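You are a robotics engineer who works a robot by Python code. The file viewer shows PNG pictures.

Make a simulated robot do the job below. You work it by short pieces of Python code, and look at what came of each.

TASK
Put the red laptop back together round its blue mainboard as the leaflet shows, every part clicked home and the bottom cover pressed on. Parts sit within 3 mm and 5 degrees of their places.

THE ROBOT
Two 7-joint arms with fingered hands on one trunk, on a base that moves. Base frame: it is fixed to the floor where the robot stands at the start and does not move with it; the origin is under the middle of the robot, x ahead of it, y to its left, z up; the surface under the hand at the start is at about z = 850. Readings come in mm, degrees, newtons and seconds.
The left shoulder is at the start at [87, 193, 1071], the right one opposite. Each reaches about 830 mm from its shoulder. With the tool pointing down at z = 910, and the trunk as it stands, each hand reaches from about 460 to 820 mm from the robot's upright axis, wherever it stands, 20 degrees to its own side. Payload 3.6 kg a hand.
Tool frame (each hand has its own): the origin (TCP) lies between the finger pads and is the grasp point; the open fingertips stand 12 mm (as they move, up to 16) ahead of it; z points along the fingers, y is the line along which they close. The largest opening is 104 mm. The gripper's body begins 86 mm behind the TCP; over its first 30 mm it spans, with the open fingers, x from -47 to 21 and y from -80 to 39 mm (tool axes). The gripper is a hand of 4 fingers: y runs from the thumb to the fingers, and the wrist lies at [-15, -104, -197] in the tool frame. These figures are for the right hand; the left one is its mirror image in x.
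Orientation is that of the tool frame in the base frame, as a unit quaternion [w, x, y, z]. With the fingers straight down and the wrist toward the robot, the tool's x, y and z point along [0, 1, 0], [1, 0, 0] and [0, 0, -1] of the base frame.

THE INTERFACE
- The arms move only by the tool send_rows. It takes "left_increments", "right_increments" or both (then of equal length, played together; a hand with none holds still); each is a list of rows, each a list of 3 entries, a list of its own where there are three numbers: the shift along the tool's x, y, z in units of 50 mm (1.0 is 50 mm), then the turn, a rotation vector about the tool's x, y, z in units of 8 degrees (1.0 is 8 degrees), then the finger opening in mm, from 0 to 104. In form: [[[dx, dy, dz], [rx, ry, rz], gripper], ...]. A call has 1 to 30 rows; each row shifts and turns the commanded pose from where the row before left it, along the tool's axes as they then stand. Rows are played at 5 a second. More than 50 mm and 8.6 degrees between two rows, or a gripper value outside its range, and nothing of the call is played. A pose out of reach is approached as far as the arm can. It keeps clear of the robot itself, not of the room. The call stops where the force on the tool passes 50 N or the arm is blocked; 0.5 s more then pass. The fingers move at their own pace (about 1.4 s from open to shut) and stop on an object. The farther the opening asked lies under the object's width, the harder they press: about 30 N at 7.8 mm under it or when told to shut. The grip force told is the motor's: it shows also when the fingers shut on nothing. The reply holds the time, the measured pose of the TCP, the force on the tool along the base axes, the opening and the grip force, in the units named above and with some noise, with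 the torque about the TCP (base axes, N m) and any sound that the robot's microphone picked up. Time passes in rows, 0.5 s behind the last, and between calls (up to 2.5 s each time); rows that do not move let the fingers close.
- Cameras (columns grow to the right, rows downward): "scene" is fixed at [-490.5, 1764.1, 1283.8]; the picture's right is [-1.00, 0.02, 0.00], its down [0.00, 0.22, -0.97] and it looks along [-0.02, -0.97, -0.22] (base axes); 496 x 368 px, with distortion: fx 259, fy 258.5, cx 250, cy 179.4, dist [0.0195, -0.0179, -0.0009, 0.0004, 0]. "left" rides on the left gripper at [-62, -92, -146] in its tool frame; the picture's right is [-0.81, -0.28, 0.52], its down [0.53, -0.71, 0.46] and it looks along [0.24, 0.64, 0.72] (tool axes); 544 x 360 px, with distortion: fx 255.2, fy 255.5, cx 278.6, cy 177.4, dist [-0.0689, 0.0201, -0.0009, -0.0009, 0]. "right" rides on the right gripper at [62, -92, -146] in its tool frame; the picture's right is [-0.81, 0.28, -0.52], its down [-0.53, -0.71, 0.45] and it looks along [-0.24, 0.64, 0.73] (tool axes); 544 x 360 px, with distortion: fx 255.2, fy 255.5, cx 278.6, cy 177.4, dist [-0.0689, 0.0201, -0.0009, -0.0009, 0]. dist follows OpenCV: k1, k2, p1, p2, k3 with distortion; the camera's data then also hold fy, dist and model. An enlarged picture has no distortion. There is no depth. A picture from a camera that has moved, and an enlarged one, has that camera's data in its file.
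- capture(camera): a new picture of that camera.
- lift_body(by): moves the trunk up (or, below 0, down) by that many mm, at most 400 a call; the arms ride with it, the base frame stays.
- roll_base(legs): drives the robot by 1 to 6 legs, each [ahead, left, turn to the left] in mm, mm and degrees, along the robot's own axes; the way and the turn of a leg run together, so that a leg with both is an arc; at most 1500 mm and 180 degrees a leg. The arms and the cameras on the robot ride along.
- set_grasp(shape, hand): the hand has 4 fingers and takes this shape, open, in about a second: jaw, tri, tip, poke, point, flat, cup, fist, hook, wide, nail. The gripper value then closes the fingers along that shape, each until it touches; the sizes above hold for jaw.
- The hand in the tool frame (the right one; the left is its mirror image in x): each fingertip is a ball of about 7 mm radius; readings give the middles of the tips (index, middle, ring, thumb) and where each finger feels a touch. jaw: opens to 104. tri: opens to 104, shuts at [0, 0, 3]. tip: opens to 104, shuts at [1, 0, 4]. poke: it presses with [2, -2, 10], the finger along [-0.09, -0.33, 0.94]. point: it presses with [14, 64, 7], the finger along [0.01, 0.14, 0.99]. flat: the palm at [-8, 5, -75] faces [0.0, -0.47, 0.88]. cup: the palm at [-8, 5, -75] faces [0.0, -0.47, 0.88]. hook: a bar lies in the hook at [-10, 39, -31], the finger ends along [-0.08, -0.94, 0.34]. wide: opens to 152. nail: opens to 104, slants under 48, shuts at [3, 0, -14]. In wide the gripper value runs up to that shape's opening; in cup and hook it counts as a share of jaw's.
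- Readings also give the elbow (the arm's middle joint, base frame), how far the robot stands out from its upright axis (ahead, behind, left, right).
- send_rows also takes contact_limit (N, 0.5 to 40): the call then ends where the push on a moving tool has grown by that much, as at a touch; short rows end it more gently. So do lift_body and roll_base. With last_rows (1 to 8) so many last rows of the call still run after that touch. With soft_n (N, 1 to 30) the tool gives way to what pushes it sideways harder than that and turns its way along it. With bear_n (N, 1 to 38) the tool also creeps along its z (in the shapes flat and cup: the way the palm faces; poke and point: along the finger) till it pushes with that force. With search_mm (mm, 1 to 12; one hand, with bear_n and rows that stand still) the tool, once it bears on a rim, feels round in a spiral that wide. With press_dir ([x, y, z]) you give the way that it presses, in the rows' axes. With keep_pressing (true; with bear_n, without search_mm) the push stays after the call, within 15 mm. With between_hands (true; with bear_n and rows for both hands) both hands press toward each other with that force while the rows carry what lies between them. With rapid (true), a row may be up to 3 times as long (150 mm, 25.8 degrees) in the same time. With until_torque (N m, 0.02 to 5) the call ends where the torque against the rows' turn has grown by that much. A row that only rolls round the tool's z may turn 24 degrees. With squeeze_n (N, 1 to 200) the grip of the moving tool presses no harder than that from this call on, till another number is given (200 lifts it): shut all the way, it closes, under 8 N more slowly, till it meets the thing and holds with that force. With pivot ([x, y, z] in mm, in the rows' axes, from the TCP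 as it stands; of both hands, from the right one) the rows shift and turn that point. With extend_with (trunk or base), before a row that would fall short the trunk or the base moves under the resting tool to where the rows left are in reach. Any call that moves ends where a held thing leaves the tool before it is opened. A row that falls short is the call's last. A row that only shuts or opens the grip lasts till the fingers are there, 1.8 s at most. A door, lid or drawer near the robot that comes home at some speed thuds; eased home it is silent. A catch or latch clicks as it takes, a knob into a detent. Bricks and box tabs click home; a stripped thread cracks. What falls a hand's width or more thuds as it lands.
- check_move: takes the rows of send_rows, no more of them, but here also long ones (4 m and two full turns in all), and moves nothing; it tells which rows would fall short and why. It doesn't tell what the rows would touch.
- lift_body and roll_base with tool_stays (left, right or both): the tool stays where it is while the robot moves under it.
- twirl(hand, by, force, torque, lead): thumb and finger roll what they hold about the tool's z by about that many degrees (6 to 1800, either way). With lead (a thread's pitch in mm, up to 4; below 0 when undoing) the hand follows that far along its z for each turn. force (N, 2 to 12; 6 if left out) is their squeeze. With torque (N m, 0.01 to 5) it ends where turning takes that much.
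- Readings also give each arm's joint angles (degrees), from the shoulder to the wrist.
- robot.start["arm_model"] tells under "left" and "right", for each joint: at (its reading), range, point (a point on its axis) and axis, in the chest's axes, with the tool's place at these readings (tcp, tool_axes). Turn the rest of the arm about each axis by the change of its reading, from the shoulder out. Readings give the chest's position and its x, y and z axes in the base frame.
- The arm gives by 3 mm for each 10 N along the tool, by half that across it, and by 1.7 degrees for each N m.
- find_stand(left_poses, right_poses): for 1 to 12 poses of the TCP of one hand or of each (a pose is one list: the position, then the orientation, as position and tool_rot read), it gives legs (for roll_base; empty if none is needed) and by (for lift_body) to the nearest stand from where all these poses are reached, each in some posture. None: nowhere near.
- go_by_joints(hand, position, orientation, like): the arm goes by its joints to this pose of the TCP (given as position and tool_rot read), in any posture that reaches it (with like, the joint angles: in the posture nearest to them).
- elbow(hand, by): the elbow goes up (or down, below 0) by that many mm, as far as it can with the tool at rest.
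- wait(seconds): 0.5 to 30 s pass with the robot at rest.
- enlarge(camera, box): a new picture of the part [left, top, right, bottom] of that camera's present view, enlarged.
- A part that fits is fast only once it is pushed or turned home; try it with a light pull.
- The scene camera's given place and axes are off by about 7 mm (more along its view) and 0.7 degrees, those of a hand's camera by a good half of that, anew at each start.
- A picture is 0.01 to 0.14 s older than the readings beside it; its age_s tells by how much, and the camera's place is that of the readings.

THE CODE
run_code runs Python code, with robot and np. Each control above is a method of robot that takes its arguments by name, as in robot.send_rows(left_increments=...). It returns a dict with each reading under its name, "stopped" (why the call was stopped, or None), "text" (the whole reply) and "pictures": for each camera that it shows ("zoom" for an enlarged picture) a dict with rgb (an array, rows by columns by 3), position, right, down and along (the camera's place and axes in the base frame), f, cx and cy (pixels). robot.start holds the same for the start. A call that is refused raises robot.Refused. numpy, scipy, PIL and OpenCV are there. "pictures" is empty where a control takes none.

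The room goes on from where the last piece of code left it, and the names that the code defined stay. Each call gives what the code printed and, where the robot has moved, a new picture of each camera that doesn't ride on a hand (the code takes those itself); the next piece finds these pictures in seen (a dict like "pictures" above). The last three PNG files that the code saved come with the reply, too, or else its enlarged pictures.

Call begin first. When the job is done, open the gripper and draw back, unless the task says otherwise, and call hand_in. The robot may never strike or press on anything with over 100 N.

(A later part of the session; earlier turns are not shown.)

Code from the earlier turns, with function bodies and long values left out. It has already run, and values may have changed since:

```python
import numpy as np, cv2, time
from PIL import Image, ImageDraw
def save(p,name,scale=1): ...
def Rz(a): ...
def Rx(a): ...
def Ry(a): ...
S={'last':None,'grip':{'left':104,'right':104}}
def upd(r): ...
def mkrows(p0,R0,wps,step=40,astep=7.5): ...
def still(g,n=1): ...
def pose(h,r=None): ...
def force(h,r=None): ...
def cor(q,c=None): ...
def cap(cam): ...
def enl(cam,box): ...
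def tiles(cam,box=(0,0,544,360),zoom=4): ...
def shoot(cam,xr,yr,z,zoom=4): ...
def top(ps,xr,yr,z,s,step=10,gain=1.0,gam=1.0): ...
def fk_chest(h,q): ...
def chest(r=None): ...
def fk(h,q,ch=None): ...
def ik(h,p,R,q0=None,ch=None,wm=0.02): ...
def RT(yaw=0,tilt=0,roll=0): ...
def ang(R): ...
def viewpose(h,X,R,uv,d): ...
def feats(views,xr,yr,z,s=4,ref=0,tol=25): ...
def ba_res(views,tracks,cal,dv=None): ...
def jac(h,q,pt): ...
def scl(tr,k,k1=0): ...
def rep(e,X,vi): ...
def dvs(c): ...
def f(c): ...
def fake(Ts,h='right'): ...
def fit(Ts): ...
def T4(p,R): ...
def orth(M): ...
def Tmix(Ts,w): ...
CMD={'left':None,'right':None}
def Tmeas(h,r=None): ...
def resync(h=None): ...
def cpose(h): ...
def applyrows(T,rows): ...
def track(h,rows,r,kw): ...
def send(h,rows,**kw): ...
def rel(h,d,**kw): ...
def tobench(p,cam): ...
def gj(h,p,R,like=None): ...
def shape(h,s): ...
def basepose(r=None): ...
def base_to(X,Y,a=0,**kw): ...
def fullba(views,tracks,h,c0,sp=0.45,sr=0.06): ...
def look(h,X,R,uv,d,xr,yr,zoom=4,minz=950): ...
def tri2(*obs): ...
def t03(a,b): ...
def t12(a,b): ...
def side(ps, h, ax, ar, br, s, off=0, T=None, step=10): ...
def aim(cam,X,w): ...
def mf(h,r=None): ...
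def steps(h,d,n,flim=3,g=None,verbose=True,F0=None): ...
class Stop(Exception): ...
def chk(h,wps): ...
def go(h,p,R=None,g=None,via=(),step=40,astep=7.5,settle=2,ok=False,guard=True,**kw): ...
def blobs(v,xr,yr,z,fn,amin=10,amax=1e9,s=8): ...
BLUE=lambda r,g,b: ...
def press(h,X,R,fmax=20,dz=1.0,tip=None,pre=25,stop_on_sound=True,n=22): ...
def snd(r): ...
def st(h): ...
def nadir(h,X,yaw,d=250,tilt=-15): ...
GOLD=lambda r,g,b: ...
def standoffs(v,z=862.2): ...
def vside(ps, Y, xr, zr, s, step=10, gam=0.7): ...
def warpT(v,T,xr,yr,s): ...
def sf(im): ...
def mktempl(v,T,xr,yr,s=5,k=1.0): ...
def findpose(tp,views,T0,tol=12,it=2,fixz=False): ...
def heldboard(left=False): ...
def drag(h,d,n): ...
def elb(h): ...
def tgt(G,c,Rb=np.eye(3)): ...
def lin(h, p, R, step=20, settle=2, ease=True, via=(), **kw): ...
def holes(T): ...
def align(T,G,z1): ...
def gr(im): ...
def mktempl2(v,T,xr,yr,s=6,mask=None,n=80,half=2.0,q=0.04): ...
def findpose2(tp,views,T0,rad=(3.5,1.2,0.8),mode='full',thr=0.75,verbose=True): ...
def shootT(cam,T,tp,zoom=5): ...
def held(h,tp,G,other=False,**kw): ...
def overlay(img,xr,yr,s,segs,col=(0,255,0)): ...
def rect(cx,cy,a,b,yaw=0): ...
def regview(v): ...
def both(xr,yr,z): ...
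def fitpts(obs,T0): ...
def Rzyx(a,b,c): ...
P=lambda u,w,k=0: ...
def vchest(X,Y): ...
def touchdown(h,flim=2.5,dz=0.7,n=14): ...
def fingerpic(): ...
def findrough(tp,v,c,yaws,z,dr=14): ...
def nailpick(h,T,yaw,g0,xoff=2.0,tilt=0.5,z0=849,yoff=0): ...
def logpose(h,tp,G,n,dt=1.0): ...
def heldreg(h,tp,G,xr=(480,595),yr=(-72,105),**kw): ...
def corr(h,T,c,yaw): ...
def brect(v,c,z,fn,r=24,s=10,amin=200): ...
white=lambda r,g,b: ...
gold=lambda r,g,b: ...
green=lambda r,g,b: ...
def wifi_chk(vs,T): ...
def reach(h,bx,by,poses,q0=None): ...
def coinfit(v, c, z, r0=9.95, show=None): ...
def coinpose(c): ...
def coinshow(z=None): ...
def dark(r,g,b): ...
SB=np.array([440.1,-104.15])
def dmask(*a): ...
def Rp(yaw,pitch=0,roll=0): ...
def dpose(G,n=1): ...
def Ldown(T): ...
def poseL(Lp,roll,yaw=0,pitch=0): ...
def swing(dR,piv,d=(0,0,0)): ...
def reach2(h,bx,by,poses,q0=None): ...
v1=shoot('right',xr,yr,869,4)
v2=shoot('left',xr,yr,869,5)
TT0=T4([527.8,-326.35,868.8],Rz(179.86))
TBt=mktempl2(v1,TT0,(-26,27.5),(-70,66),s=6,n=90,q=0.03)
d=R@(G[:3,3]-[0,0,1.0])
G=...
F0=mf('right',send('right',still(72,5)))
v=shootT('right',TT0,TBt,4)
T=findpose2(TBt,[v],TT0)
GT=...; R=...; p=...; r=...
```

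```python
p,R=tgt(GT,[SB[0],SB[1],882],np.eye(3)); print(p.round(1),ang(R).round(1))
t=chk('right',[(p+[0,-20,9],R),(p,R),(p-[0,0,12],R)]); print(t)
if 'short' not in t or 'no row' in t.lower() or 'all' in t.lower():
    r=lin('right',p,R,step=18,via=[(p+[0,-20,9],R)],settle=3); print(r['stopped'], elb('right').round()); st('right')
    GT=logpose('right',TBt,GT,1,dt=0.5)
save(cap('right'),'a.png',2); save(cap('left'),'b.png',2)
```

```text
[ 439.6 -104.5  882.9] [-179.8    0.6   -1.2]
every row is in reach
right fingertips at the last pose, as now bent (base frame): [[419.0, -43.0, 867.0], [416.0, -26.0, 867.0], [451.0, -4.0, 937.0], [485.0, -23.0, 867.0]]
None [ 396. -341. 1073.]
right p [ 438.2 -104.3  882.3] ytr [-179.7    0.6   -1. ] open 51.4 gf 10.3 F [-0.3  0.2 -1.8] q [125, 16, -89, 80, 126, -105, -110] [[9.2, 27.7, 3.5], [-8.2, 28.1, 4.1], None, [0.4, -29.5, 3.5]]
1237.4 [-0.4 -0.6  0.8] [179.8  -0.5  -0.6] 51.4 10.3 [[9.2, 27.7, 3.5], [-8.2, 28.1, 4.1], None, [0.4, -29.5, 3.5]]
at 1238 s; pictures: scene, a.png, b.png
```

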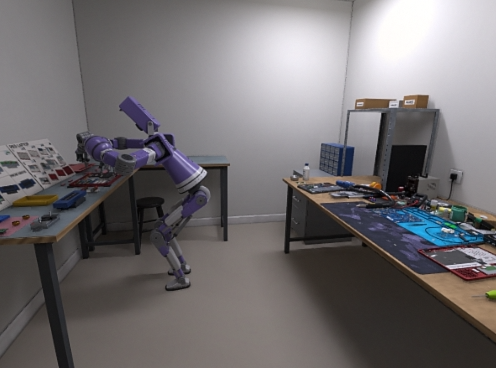

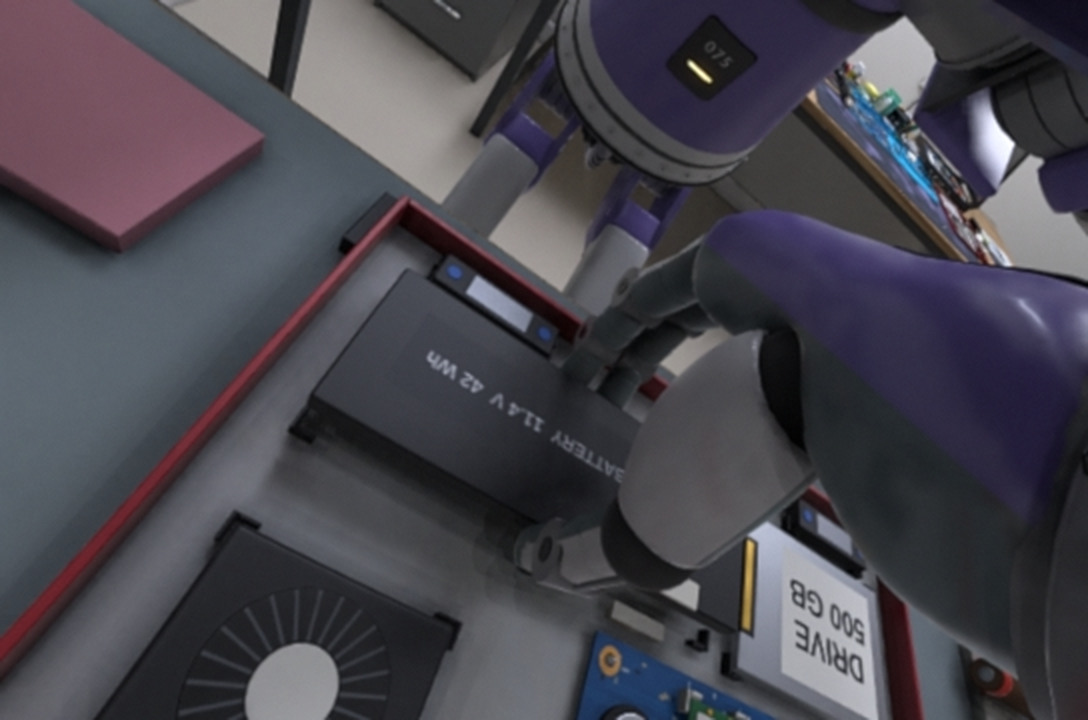

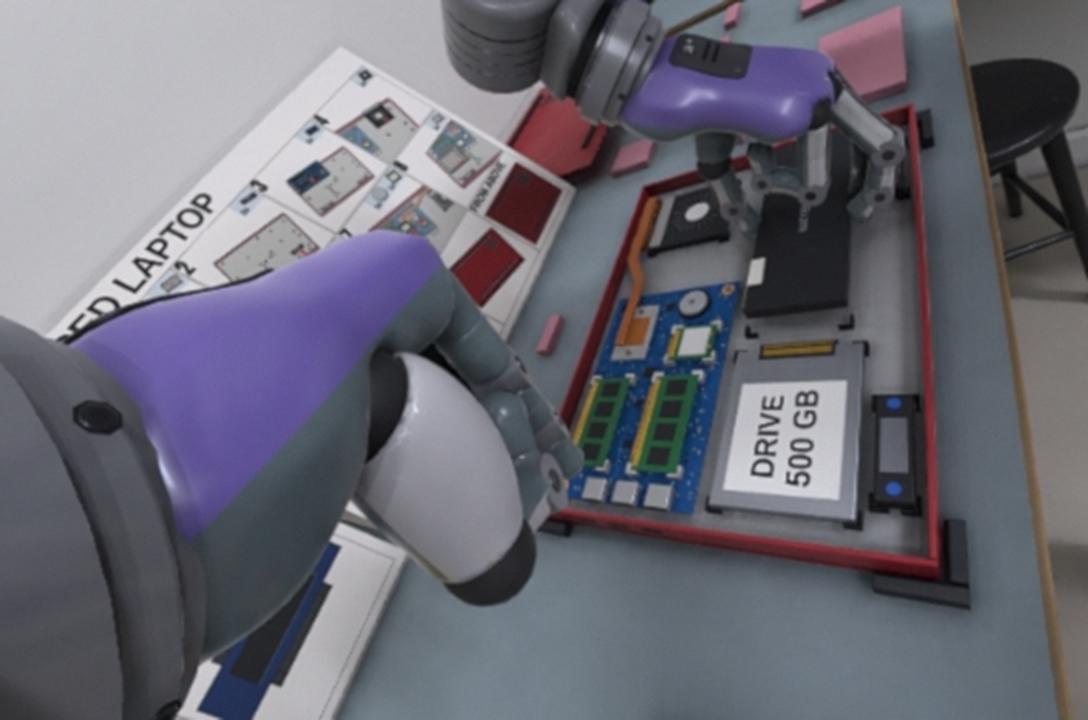

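```python
go('left',[490,80,975],RT(-55,10),step=30)
p,R=tgt(GT,[SB[0],SB[1],874.5],np.eye(3)); lin('right',p,R,step=3,settle=4); st('right')
def bview():
    global GT
    vr=shoot('right',(380,500),(-205,-5),866,4); vl=regview(shoot('left',(395,590),(-200,105),866,4))
    T=findpose2(TBt,[vr],CMD['right']@GT); GT=np.linalg.inv(CMD['right'])@T
    Tl=findpose2(TBt,[vl],T)
    out=rect(SB[0],SB[1],62.6,170.1)
    a=overlay(top(vr,(400,485),(-200,-8),863.3,7,10,gam=0.55),(400,485),(-200,-8),7,[out])
    b=overlay(top(vl,(400,485),(-200,-8),863.3,7,10,gam=0.55),(400,485),(-200,-8),7,[out])
    Image.fromarray(np.vstack([a,b])).save('a.png')
    return T,Tl,vr,vl
T,Tl,vr,vl=bview()
save(aim('left',[440,-25,866],110),'b.png',2); save(aim('right',[450,-180,866],130),'c.png',2)
```

```text
right p [ 439.4 -104.3  876.2] ytr [-179.8    0.8   -0.6] open 51.4 gf 10.1 F [-0.3  0.  -1.7] q [124, 15, -90, 80, 125, -105, -111] [[8.6, 28.8, 3.4], [-7.7, 28.1, 4.4], None, [-0.6, -30.1, 3.0]]
  matches [88] rms 0.059 pos [533.95  15.9  862.9 ] ypr [-0.26 -0.11 -0.05] camshift [-0. -0.  0.]
  n [51] rms 0.007 pos [ 439.94 -103.98  874.56] ypr [ 0.48  0.29 -0.02] camshift [ 0.  0. -0.]
  n [15] rms 0.022 pos [ 438.88 -106.58  872.81] ypr [ 0.31  0.45 -0.81] camshift [ 0. -0. -0.]
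at 1241 s; pictures: scene, a.png, b.png, c.png
```

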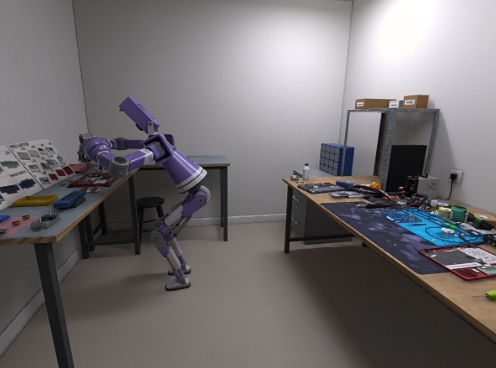

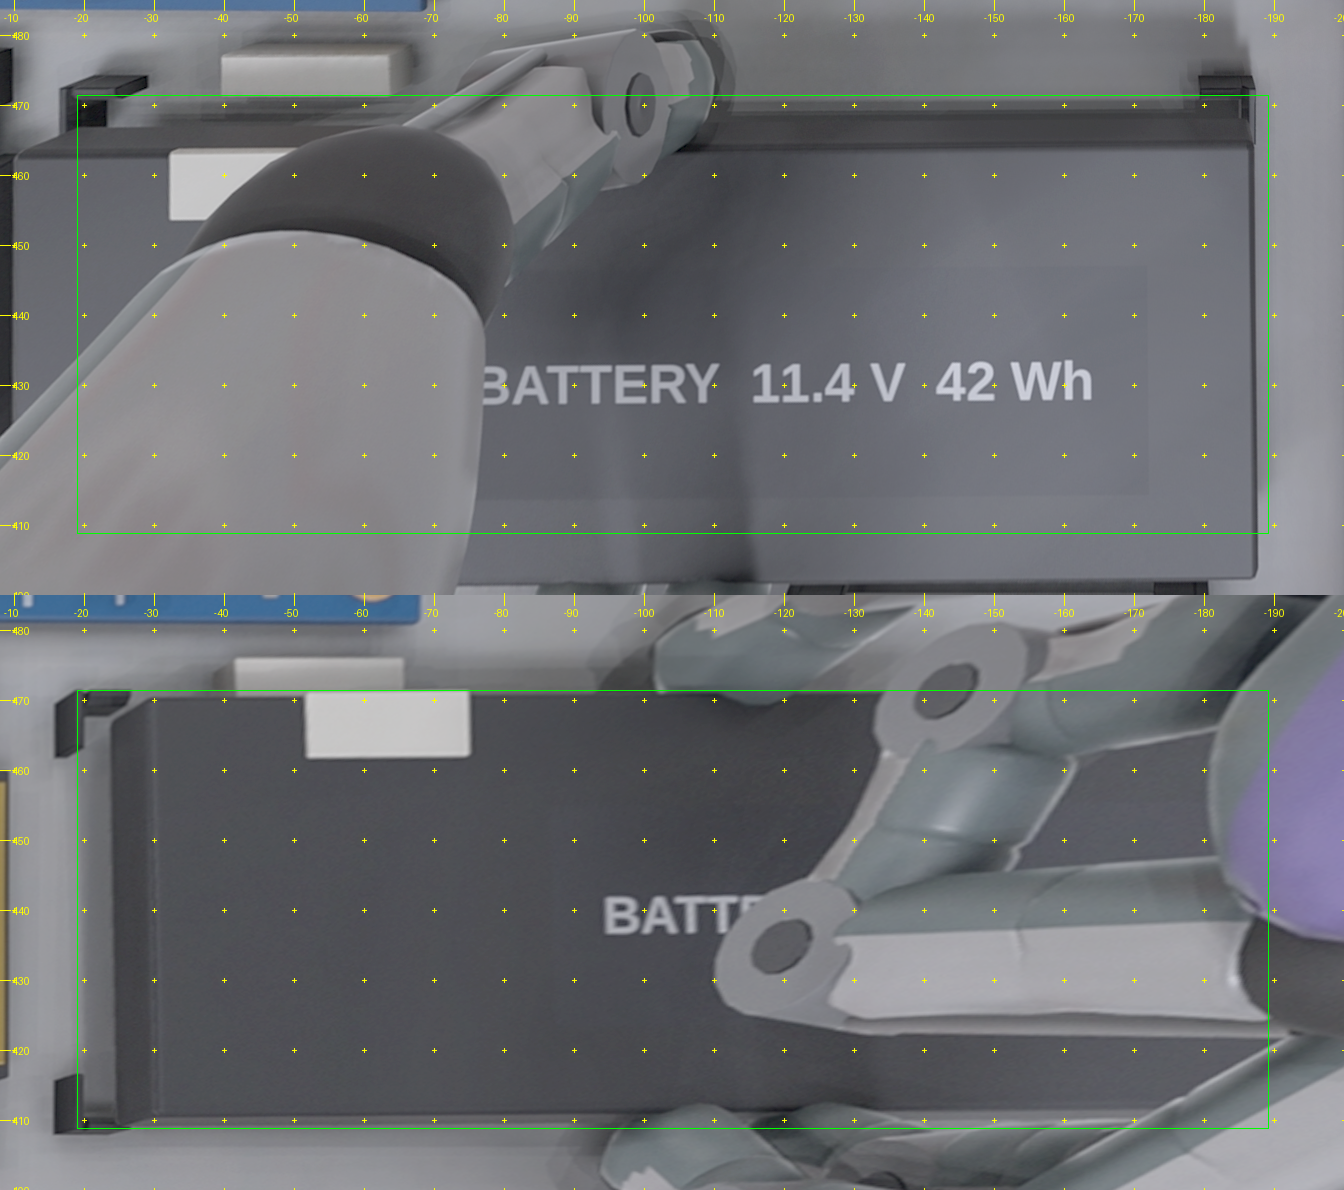

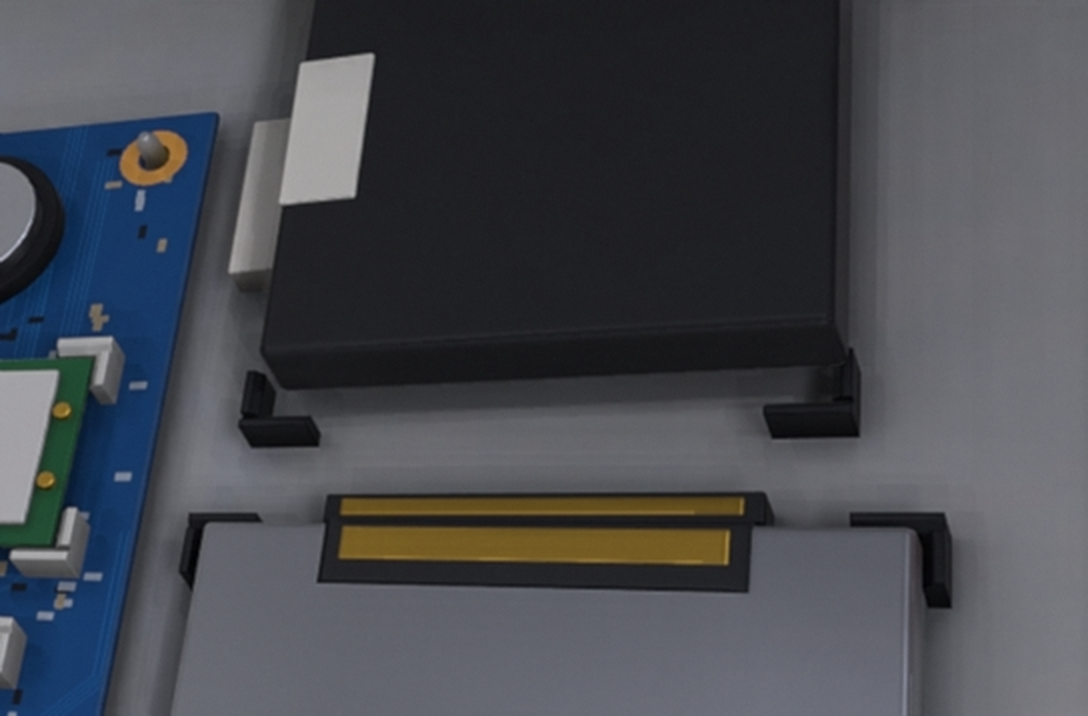

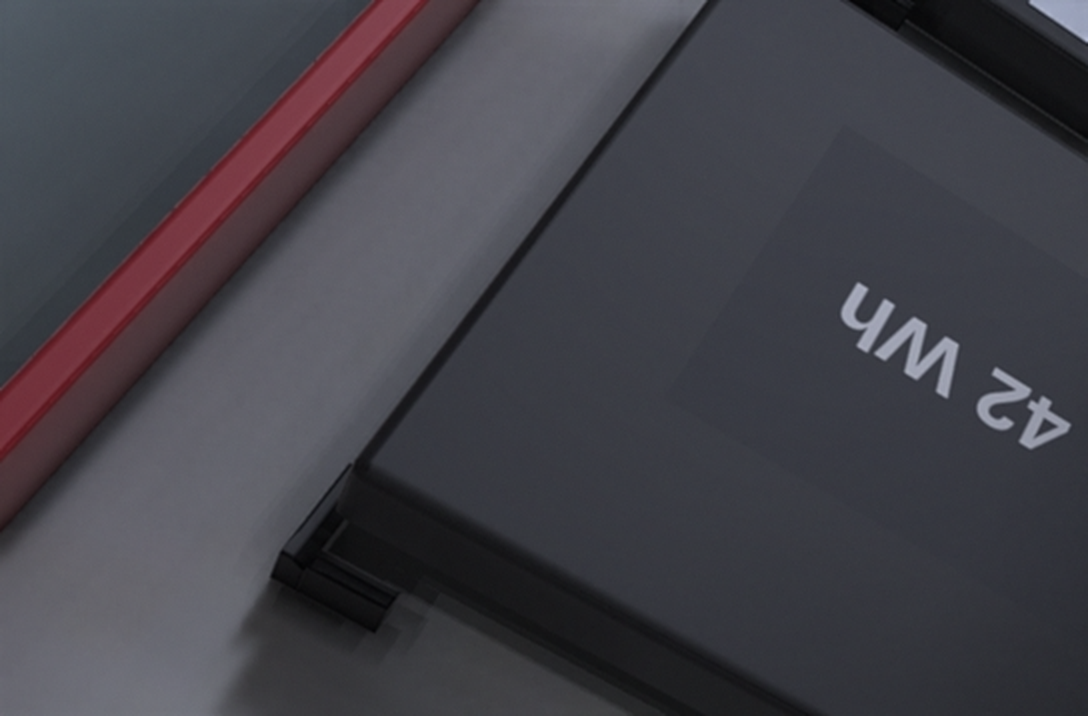

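```python
corr('right',T,(441.1,-101.95),-0.07)
p,R=cpose('right'); go('right',p+[0,0,-1.5],R,settle=4); st('right')
T,Tl,vr,vl=bview()
save(aim('left',[440,-25,866],110),'b.png',2); save(aim('right',[450,-180,866],130),'c.png',2)
```

```text
corr [1.16 2.04 0.  ] -0.55
right p [ 439.9 -103.8  873.4] ytr [179.7   0.2  -0.3] open 51.4 gf 9.9 F [-0.2  0.  -1.5] q [124, 15, -90, 80, 124, -104, -110] [[9.2, 28.5, 3.9], [-8.7, 28.8, 3.5], None, [-0.4, -29.1, 2.7]]
  matches [88] rms 0.069 pos [533.92  15.93 862.92] ypr [-0.22 -0.14 -0.01] camshift [-0.  0.  0.]
  n [51] rms 0.007 pos [ 440.58 -102.35  872.6 ] ypr [-0.03 -0.11 -0.16] camshift [-0.  0. -0.]
  n [15] rms 0.025 pos [ 439.6  -104.11  871.78] ypr [-0.14  0.05 -0.81] camshift [-0. -0. -0.]
at 1243 s; pictures: scene, a.png, b.png, c.png
```

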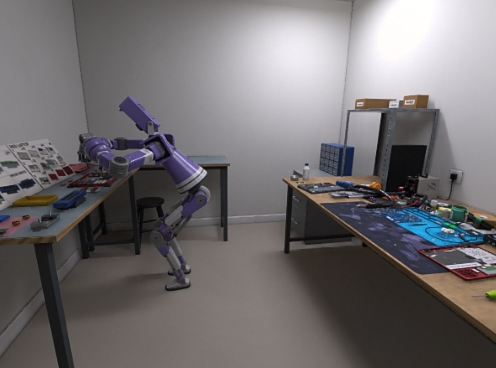

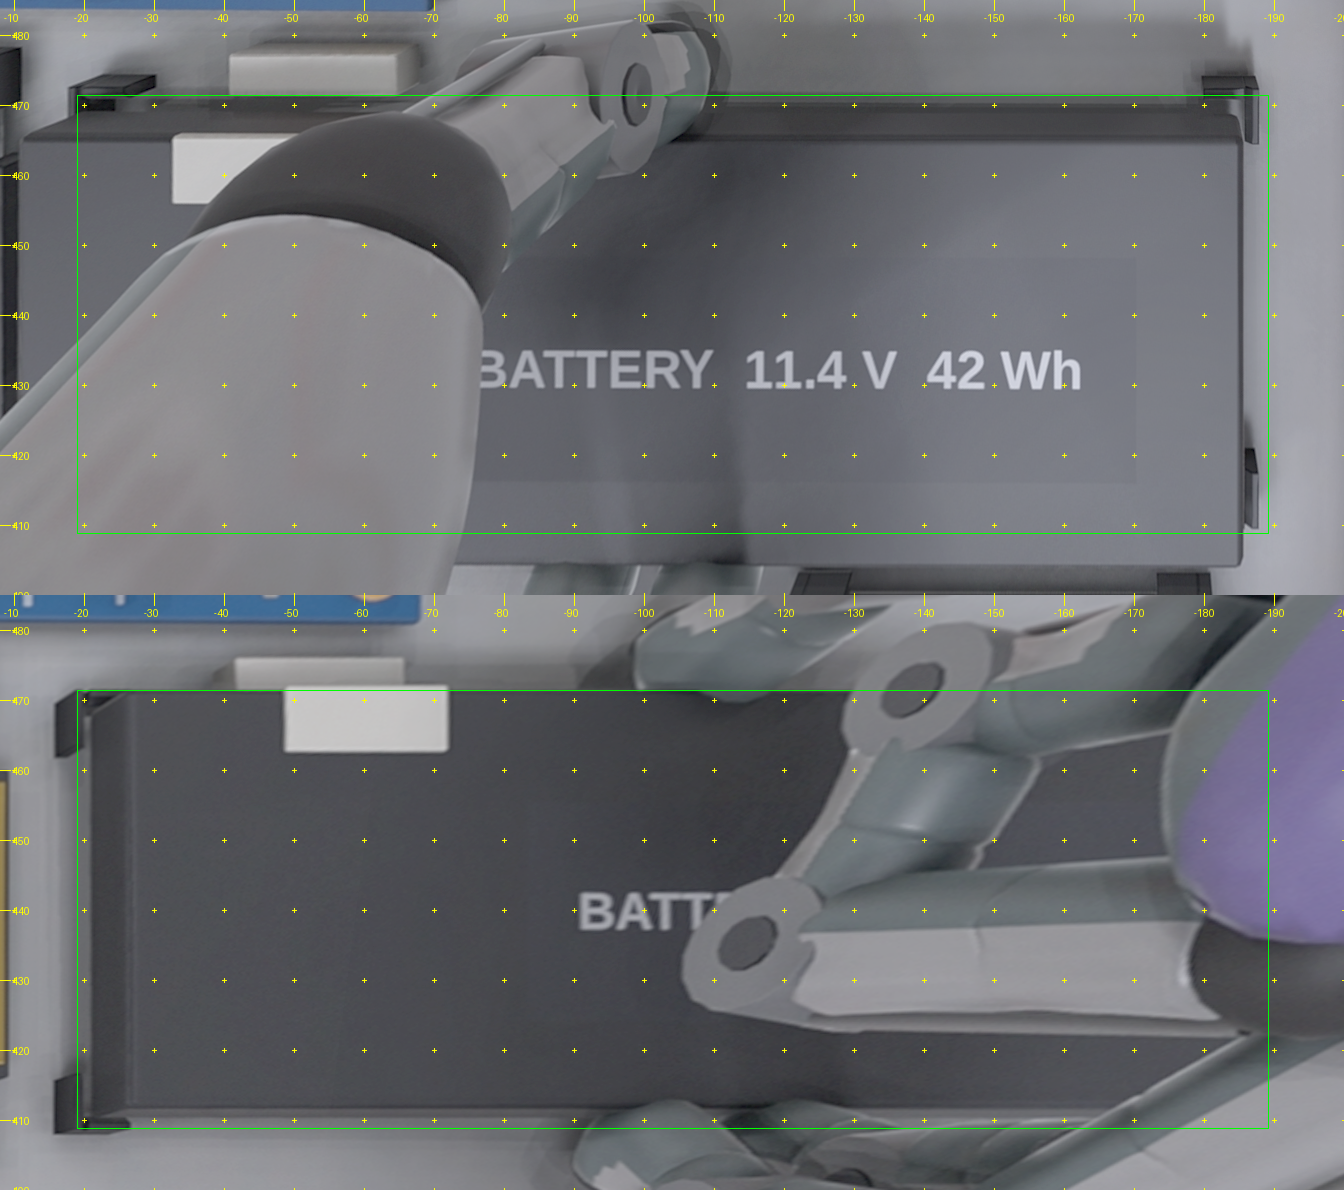

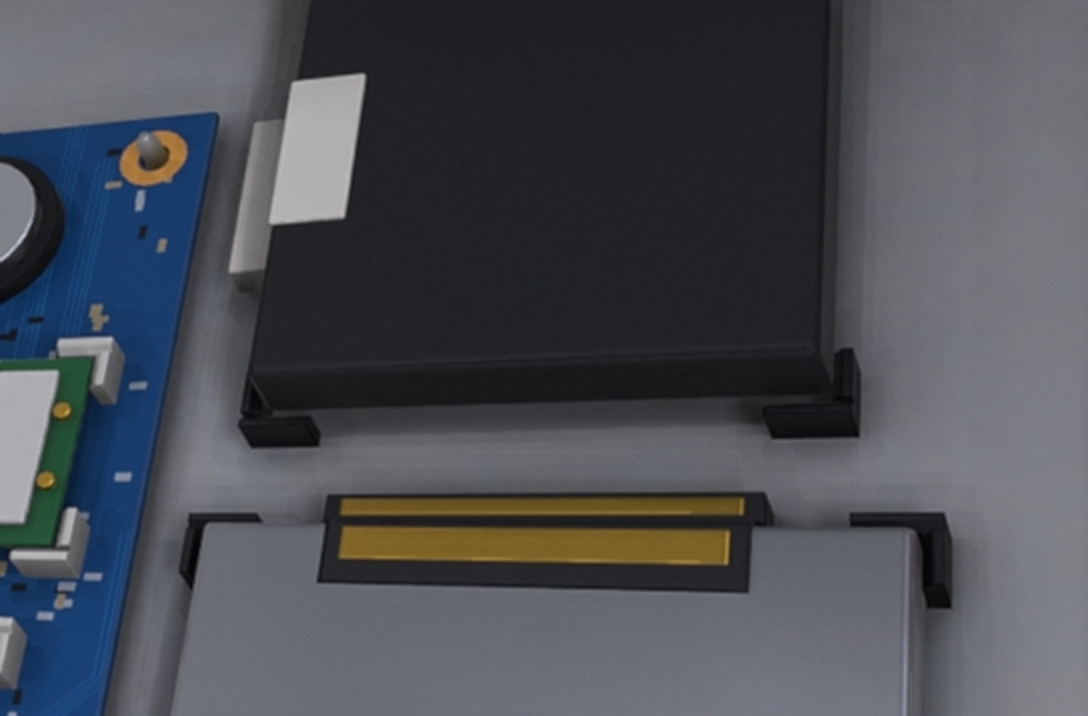

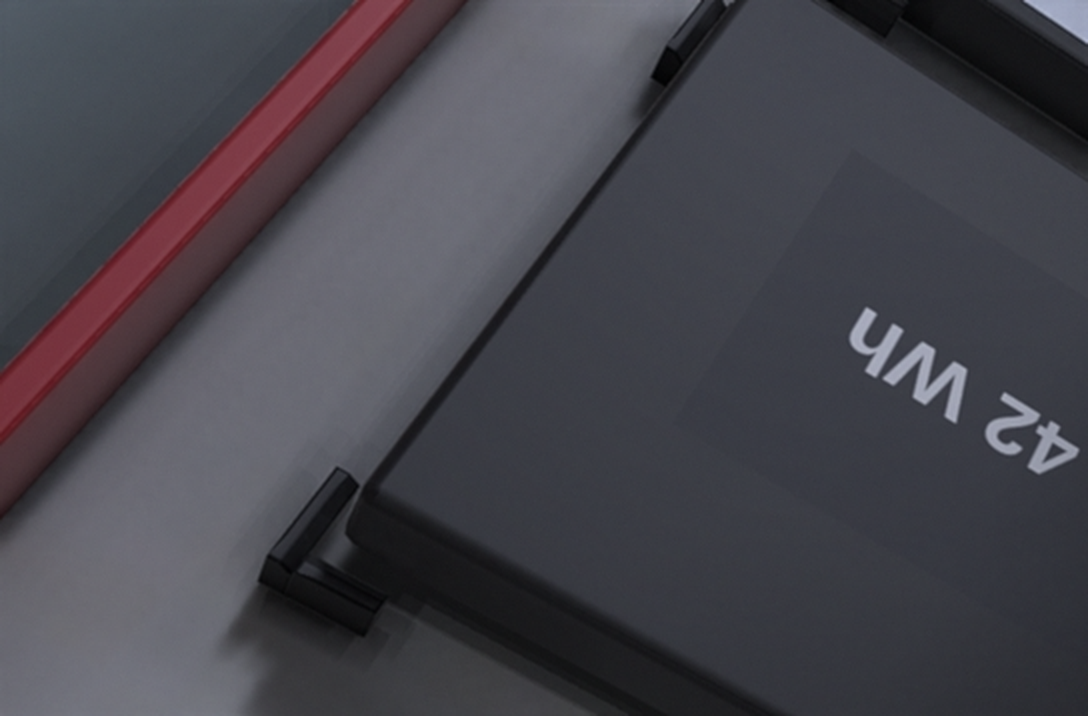

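```python
p,R=cpose('right'); go('right',p+[0.5,-0.25,0],R,settle=3)
F=steps('right',[0,0,-0.7],8,flim=1.5); st('right')
T,Tl,vr,vl=bview()
save(aim('left',[440,-25,866],110),'b.png',2); save(aim('right',[450,-180,866],130),'c.png',2)
```

```text
cmd [ 441.1 -102.9  872.9] meas [ 440.6 -103.5  873.1] F [ 0.2  0.1 -0.3] op 51.4
 cmd [ 441.1 -102.9  872.2] meas [ 439.9 -103.5  871.5] F [-0.1  0.1  0.5] op 51.4
 cmd [ 441.1 -102.9  871.5] meas [ 441.1 -102.8  871.3] F [0.3 0.2 0.2] op 51.8
 cmd [ 441.1 -102.9  870.8] meas [ 441.1 -102.9  871. ] F [-0.4  0.   1.4] op 51.7
 cmd [ 441.1 -102.9  870.1] meas [ 441.1 -103.   870.9] F [-0.3 -0.4  4.3] op 51.5
right p [ 441.1 -103.   870.9] ytr [179.5   0.2  -0.4] open 51.5 gf 10.5 F [-0.1 -0.5  2.5] q [124, 15, -90, 80, 124, -104, -110] [[9.4, 27.8, 4.4], [-8.3, 28.1, 4.0], None, [2.2, -32.9, 5.4]]
  matches [77] rms 0.065 pos [534.    15.88 862.78] ypr [-0.25 -0.14 -0.05] camshift [-0.  0.  0.]
  n [51] rms 0.007 pos [ 441.38 -102.84  870.1 ] ypr [-0.34 -0.16  1.07] camshift [-0. -0.  0.]
  n [15] rms 0.025 pos [ 440.39 -104.61  869.37] ypr [-0.32 -0.08  0.49] camshift [ 0. -0. -0.]
at 1249 s; pictures: scene, a.png, b.png, c.png
```

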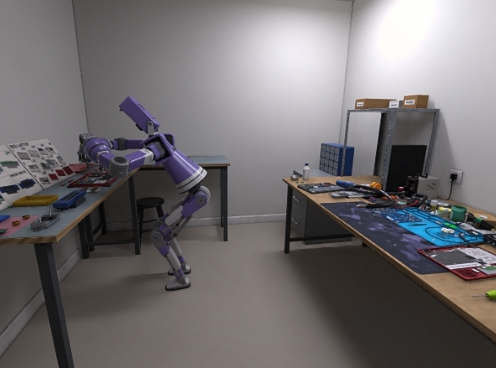

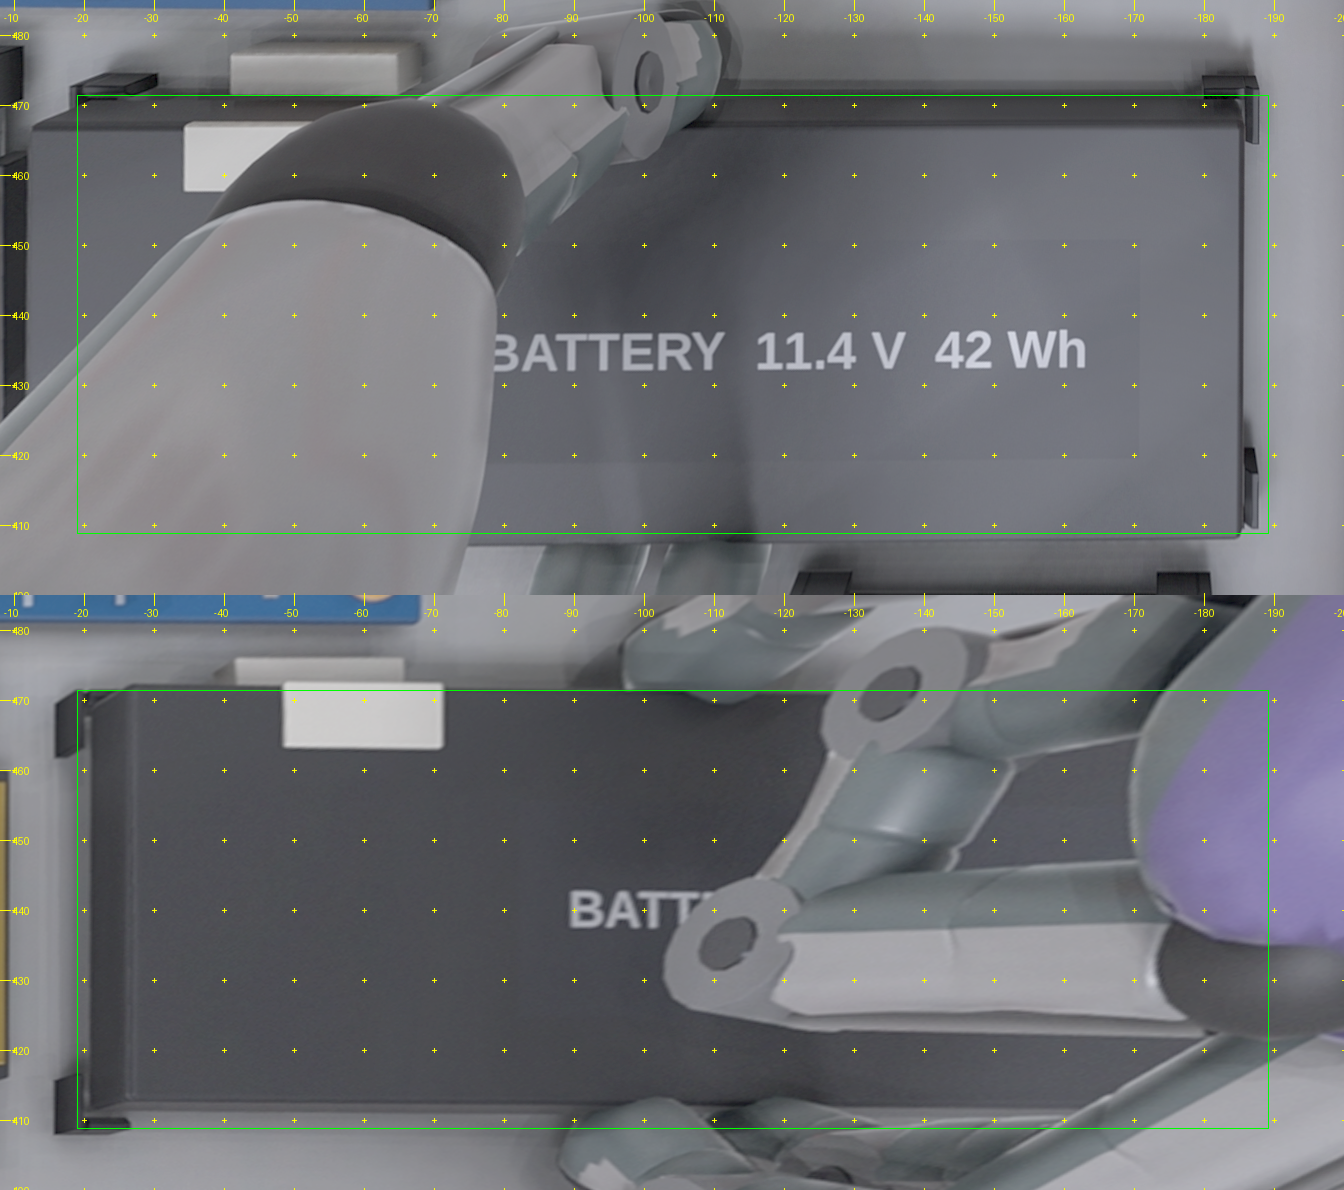

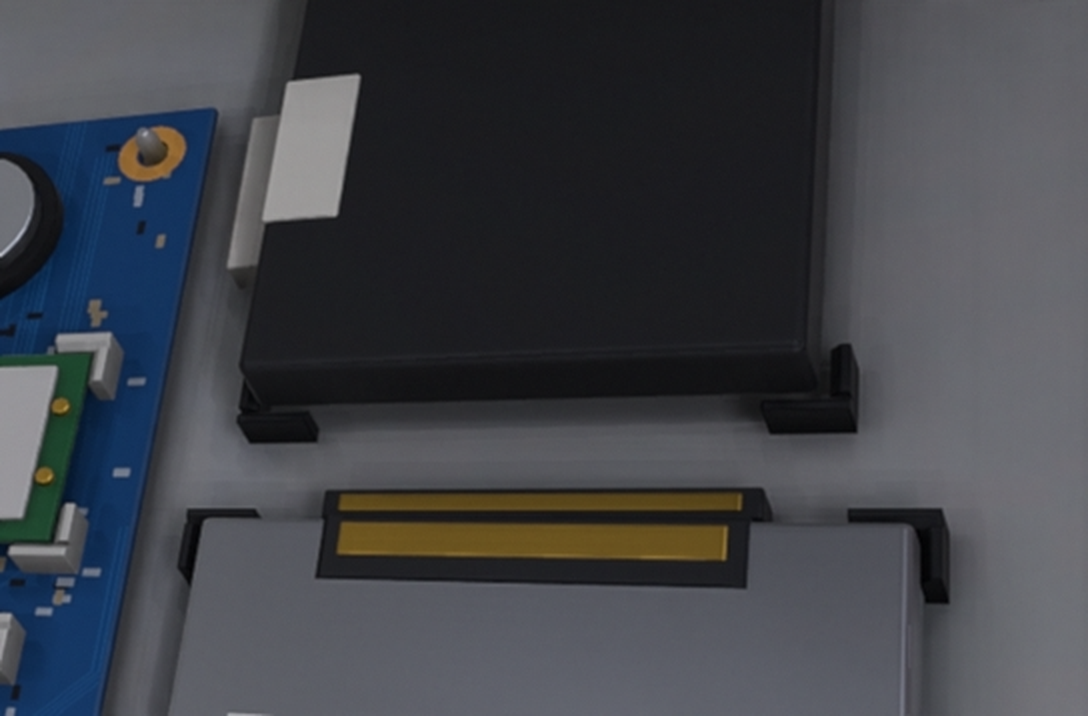

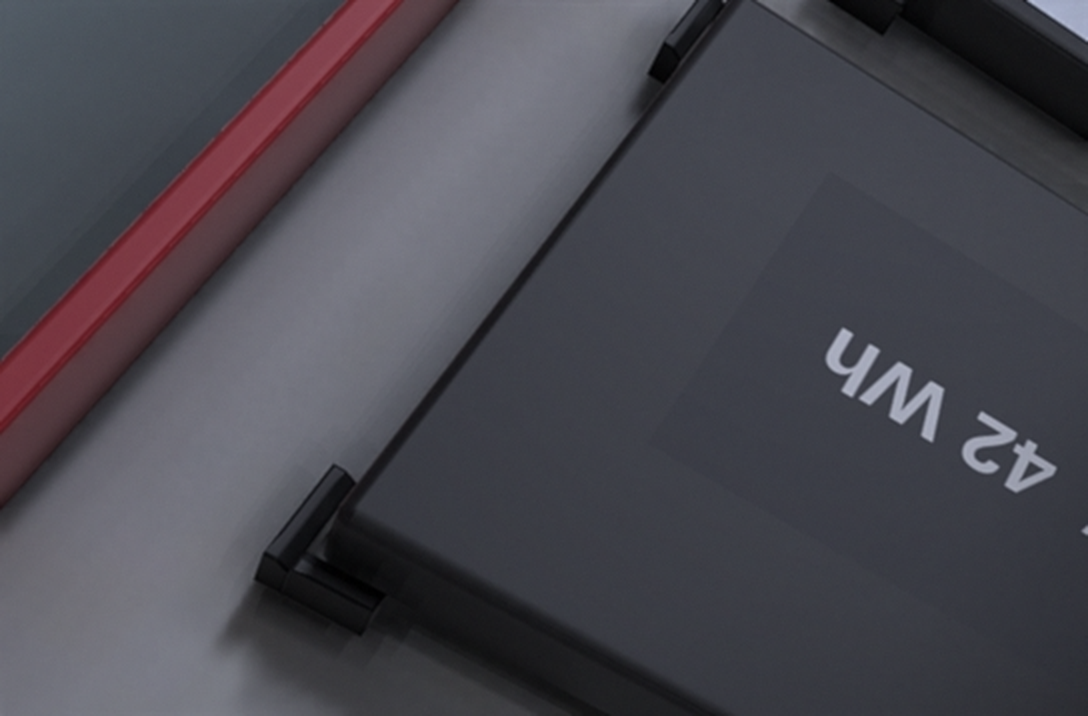

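```python
p,R=cpose('right'); go('right',p+[0,0,1.2],R,settle=2)
go('right',p+[-0.4,0.1,1.2],Rz(0.45)@R,settle=4); st('right')
F=steps('right',[0,0,-0.6],3,flim=2.5); st('right')
T,Tl,vr,vl=bview()
save(aim('left',[440,-25,866],110),'b.png',2); save(aim('right',[450,-180,866],130),'c.png',2)
```

```text
right p [ 440.7 -103.1  871.1] ytr [-179.8    0.4   -0.4] open 51.5 gf 10.2 F [ 0.8 -0.3 -0.9] q [124, 15, -90, 80, 124, -104, -110] [[9.1, 28.2, 4.5], [-7.5, 28.1, 4.9], None, [0.9, -31.1, 4.1]]
 cmd [ 440.7 -102.8  870.6] meas [ 440.8 -103.1  871. ] F [-1.1 -0.2  0. ] op 51.5
 cmd [ 440.7 -102.8  870. ] meas [ 440.8 -103.1  871. ] F [-1.2 -0.1 -0.1] op 51.5
 cmd [ 440.7 -102.8  869.4] meas [ 440.8 -103.   870.8] F [-1.1  0.   2.8] op 51.5
right p [ 440.8 -103.   870.8] ytr [-179.8    0.1   -0.5] open 51.5 gf 10.0 F [0.4 0.1 2.5] q [124, 15, -90, 80, 124, -104, -110] [[8.7, 27.7, 3.8], [-8.2, 27.8, 4.4], None, [1.1, -32.1, 5.8]]
  matches [84] rms 0.068 pos [534.01  15.88 862.84] ypr [-0.25 -0.12 -0.05] camshift [ 0. -0. -0.]
  n [51] rms 0.007 pos [ 441.08 -102.31  869.72] ypr [ 0.   -0.26  0.57] camshift [-0. -0.  0.]
  n [15] rms 0.022 pos [ 440.12 -104.72  869.23] ypr [-0.09 -0.1  -0.07] camshift [-0. -0. -0.]
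at 1255 s; pictures: scene, a.png, b.png, c.png
```

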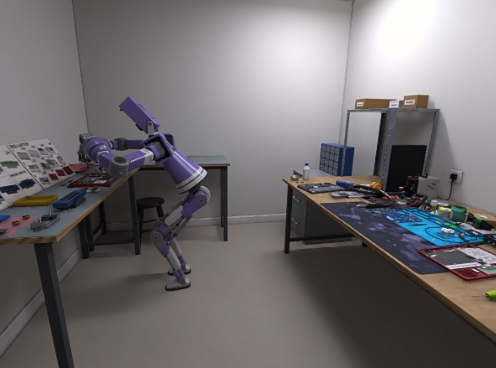

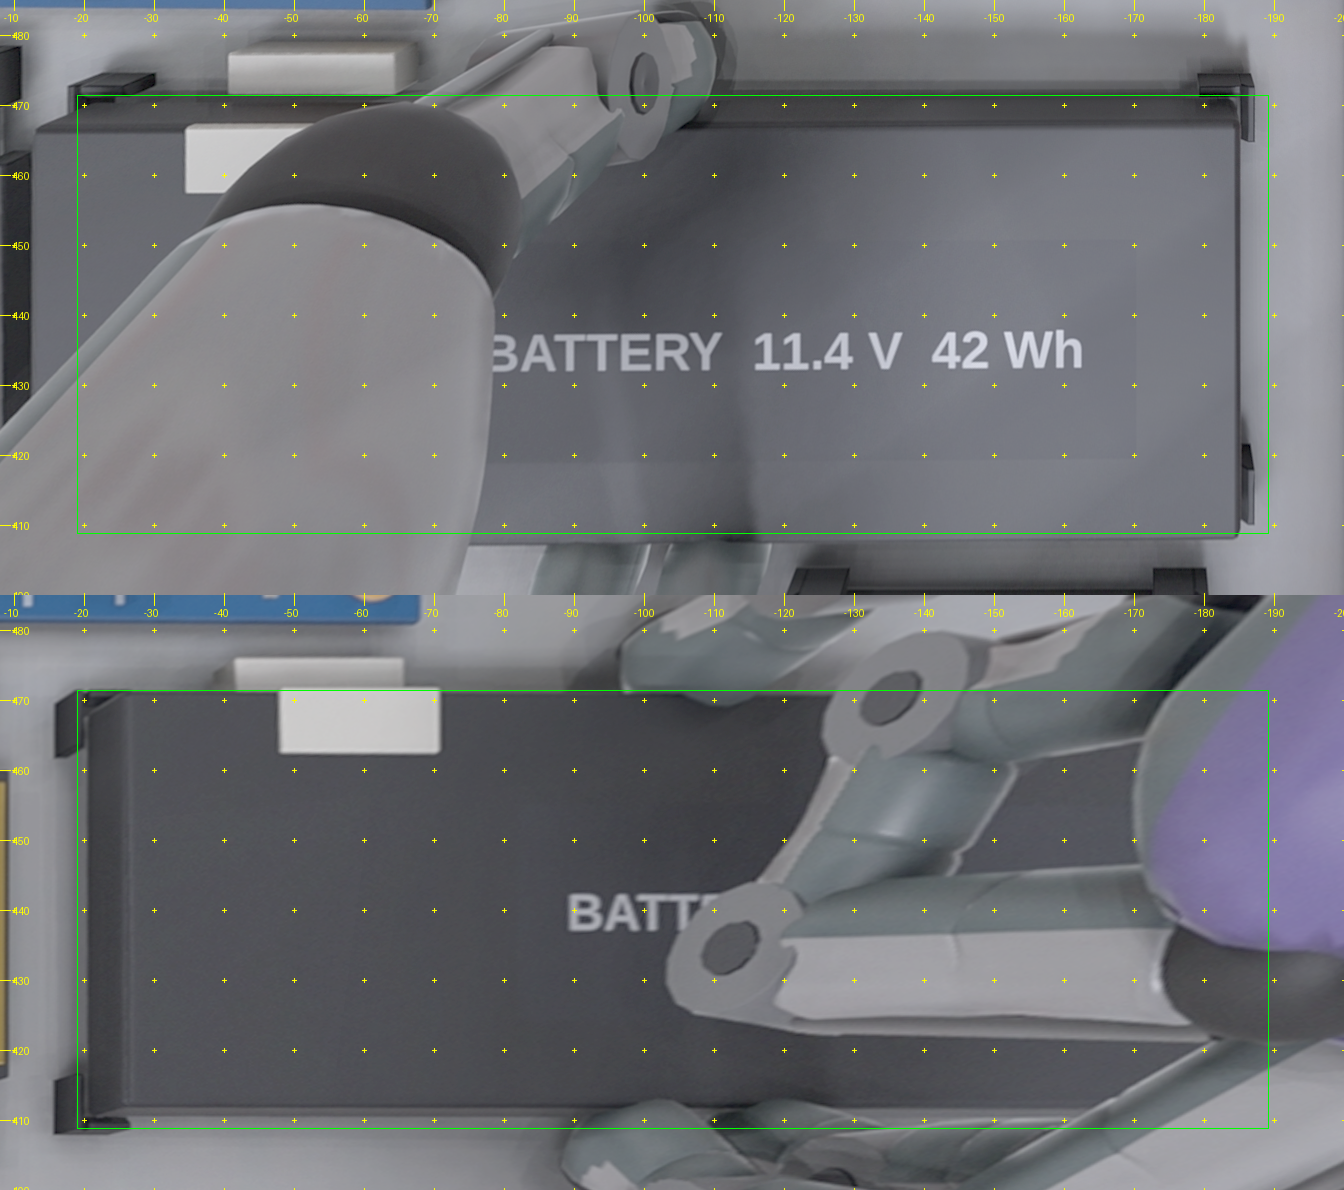

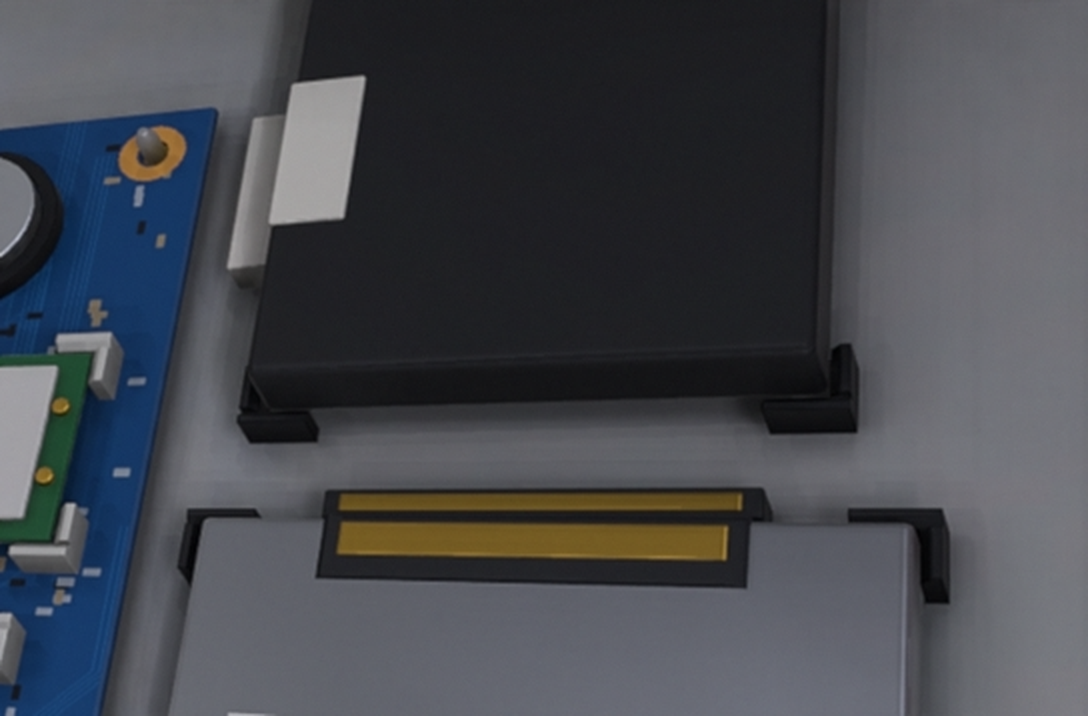

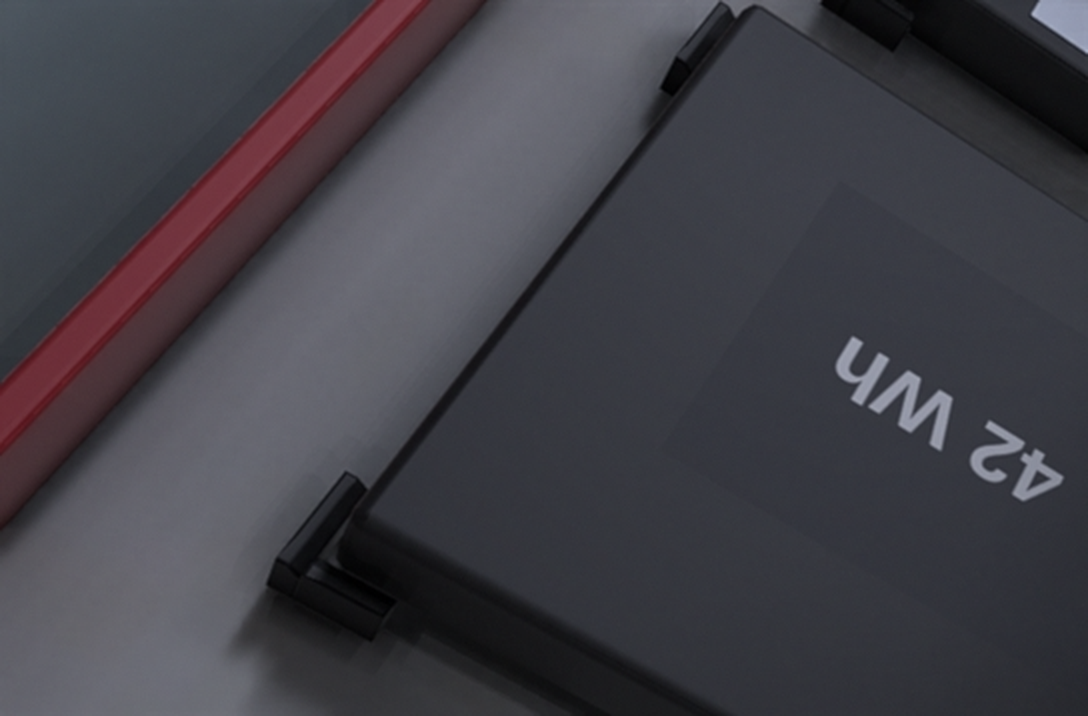

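```python
p,R=cpose('right'); go('right',p+[0,0,1.3],R,settle=2)
r=send('right',still(62,6)); S['grip']['right']=62; st('right'); print(snd(r))
p,R=cpose('right')
go('right',p+[0,0,8],R,step=3,ok=True); go('right',p+[0,0,30],R,step=10,ok=True); st('right')
GT=np.linalg.inv(CMD['right'])@T4([441.1,-102.4,867.3],np.eye(3))
T,Tl,vr,vl=bview()
save(aim('left',[440,-25,866],110),'b.png',2); save(aim('right',[450,-180,866],130),'c.png',2)
```

```text
right p [ 440.7 -103.1  870.8] ytr [-179.8    0.4   -0.5] open 63.5 gf 0.1 F [ 0.1 -0.1  0.6] q [124, 15, -90, 80, 124, -105, -111] 
[]
right p [ 439.9 -103.6  901.5] ytr [-180.     0.4   -0.5] open 63.1 gf 0.0 F [-0.1  0.2  0.1] q [127, 15, -89, 79, 127, -106, -109] 
  matches [85] rms 0.064 pos [533.97  15.94 862.92] ypr [-0.25 -0.06 -0.03] camshift [ 0.  0. -0.]
  n [53] rms 0.008 pos [ 440.87 -102.49  867.42] ypr [-0.09 -0.37 -0.04] camshift [-0.  0. -0.]
  n [40] rms 0.026 pos [ 439.99 -104.38  866.79] ypr [-0.07  0.06 -0.27] camshift [0. 0. 0.]
at 1260 s; pictures: scene, a.png, b.png, c.png
```

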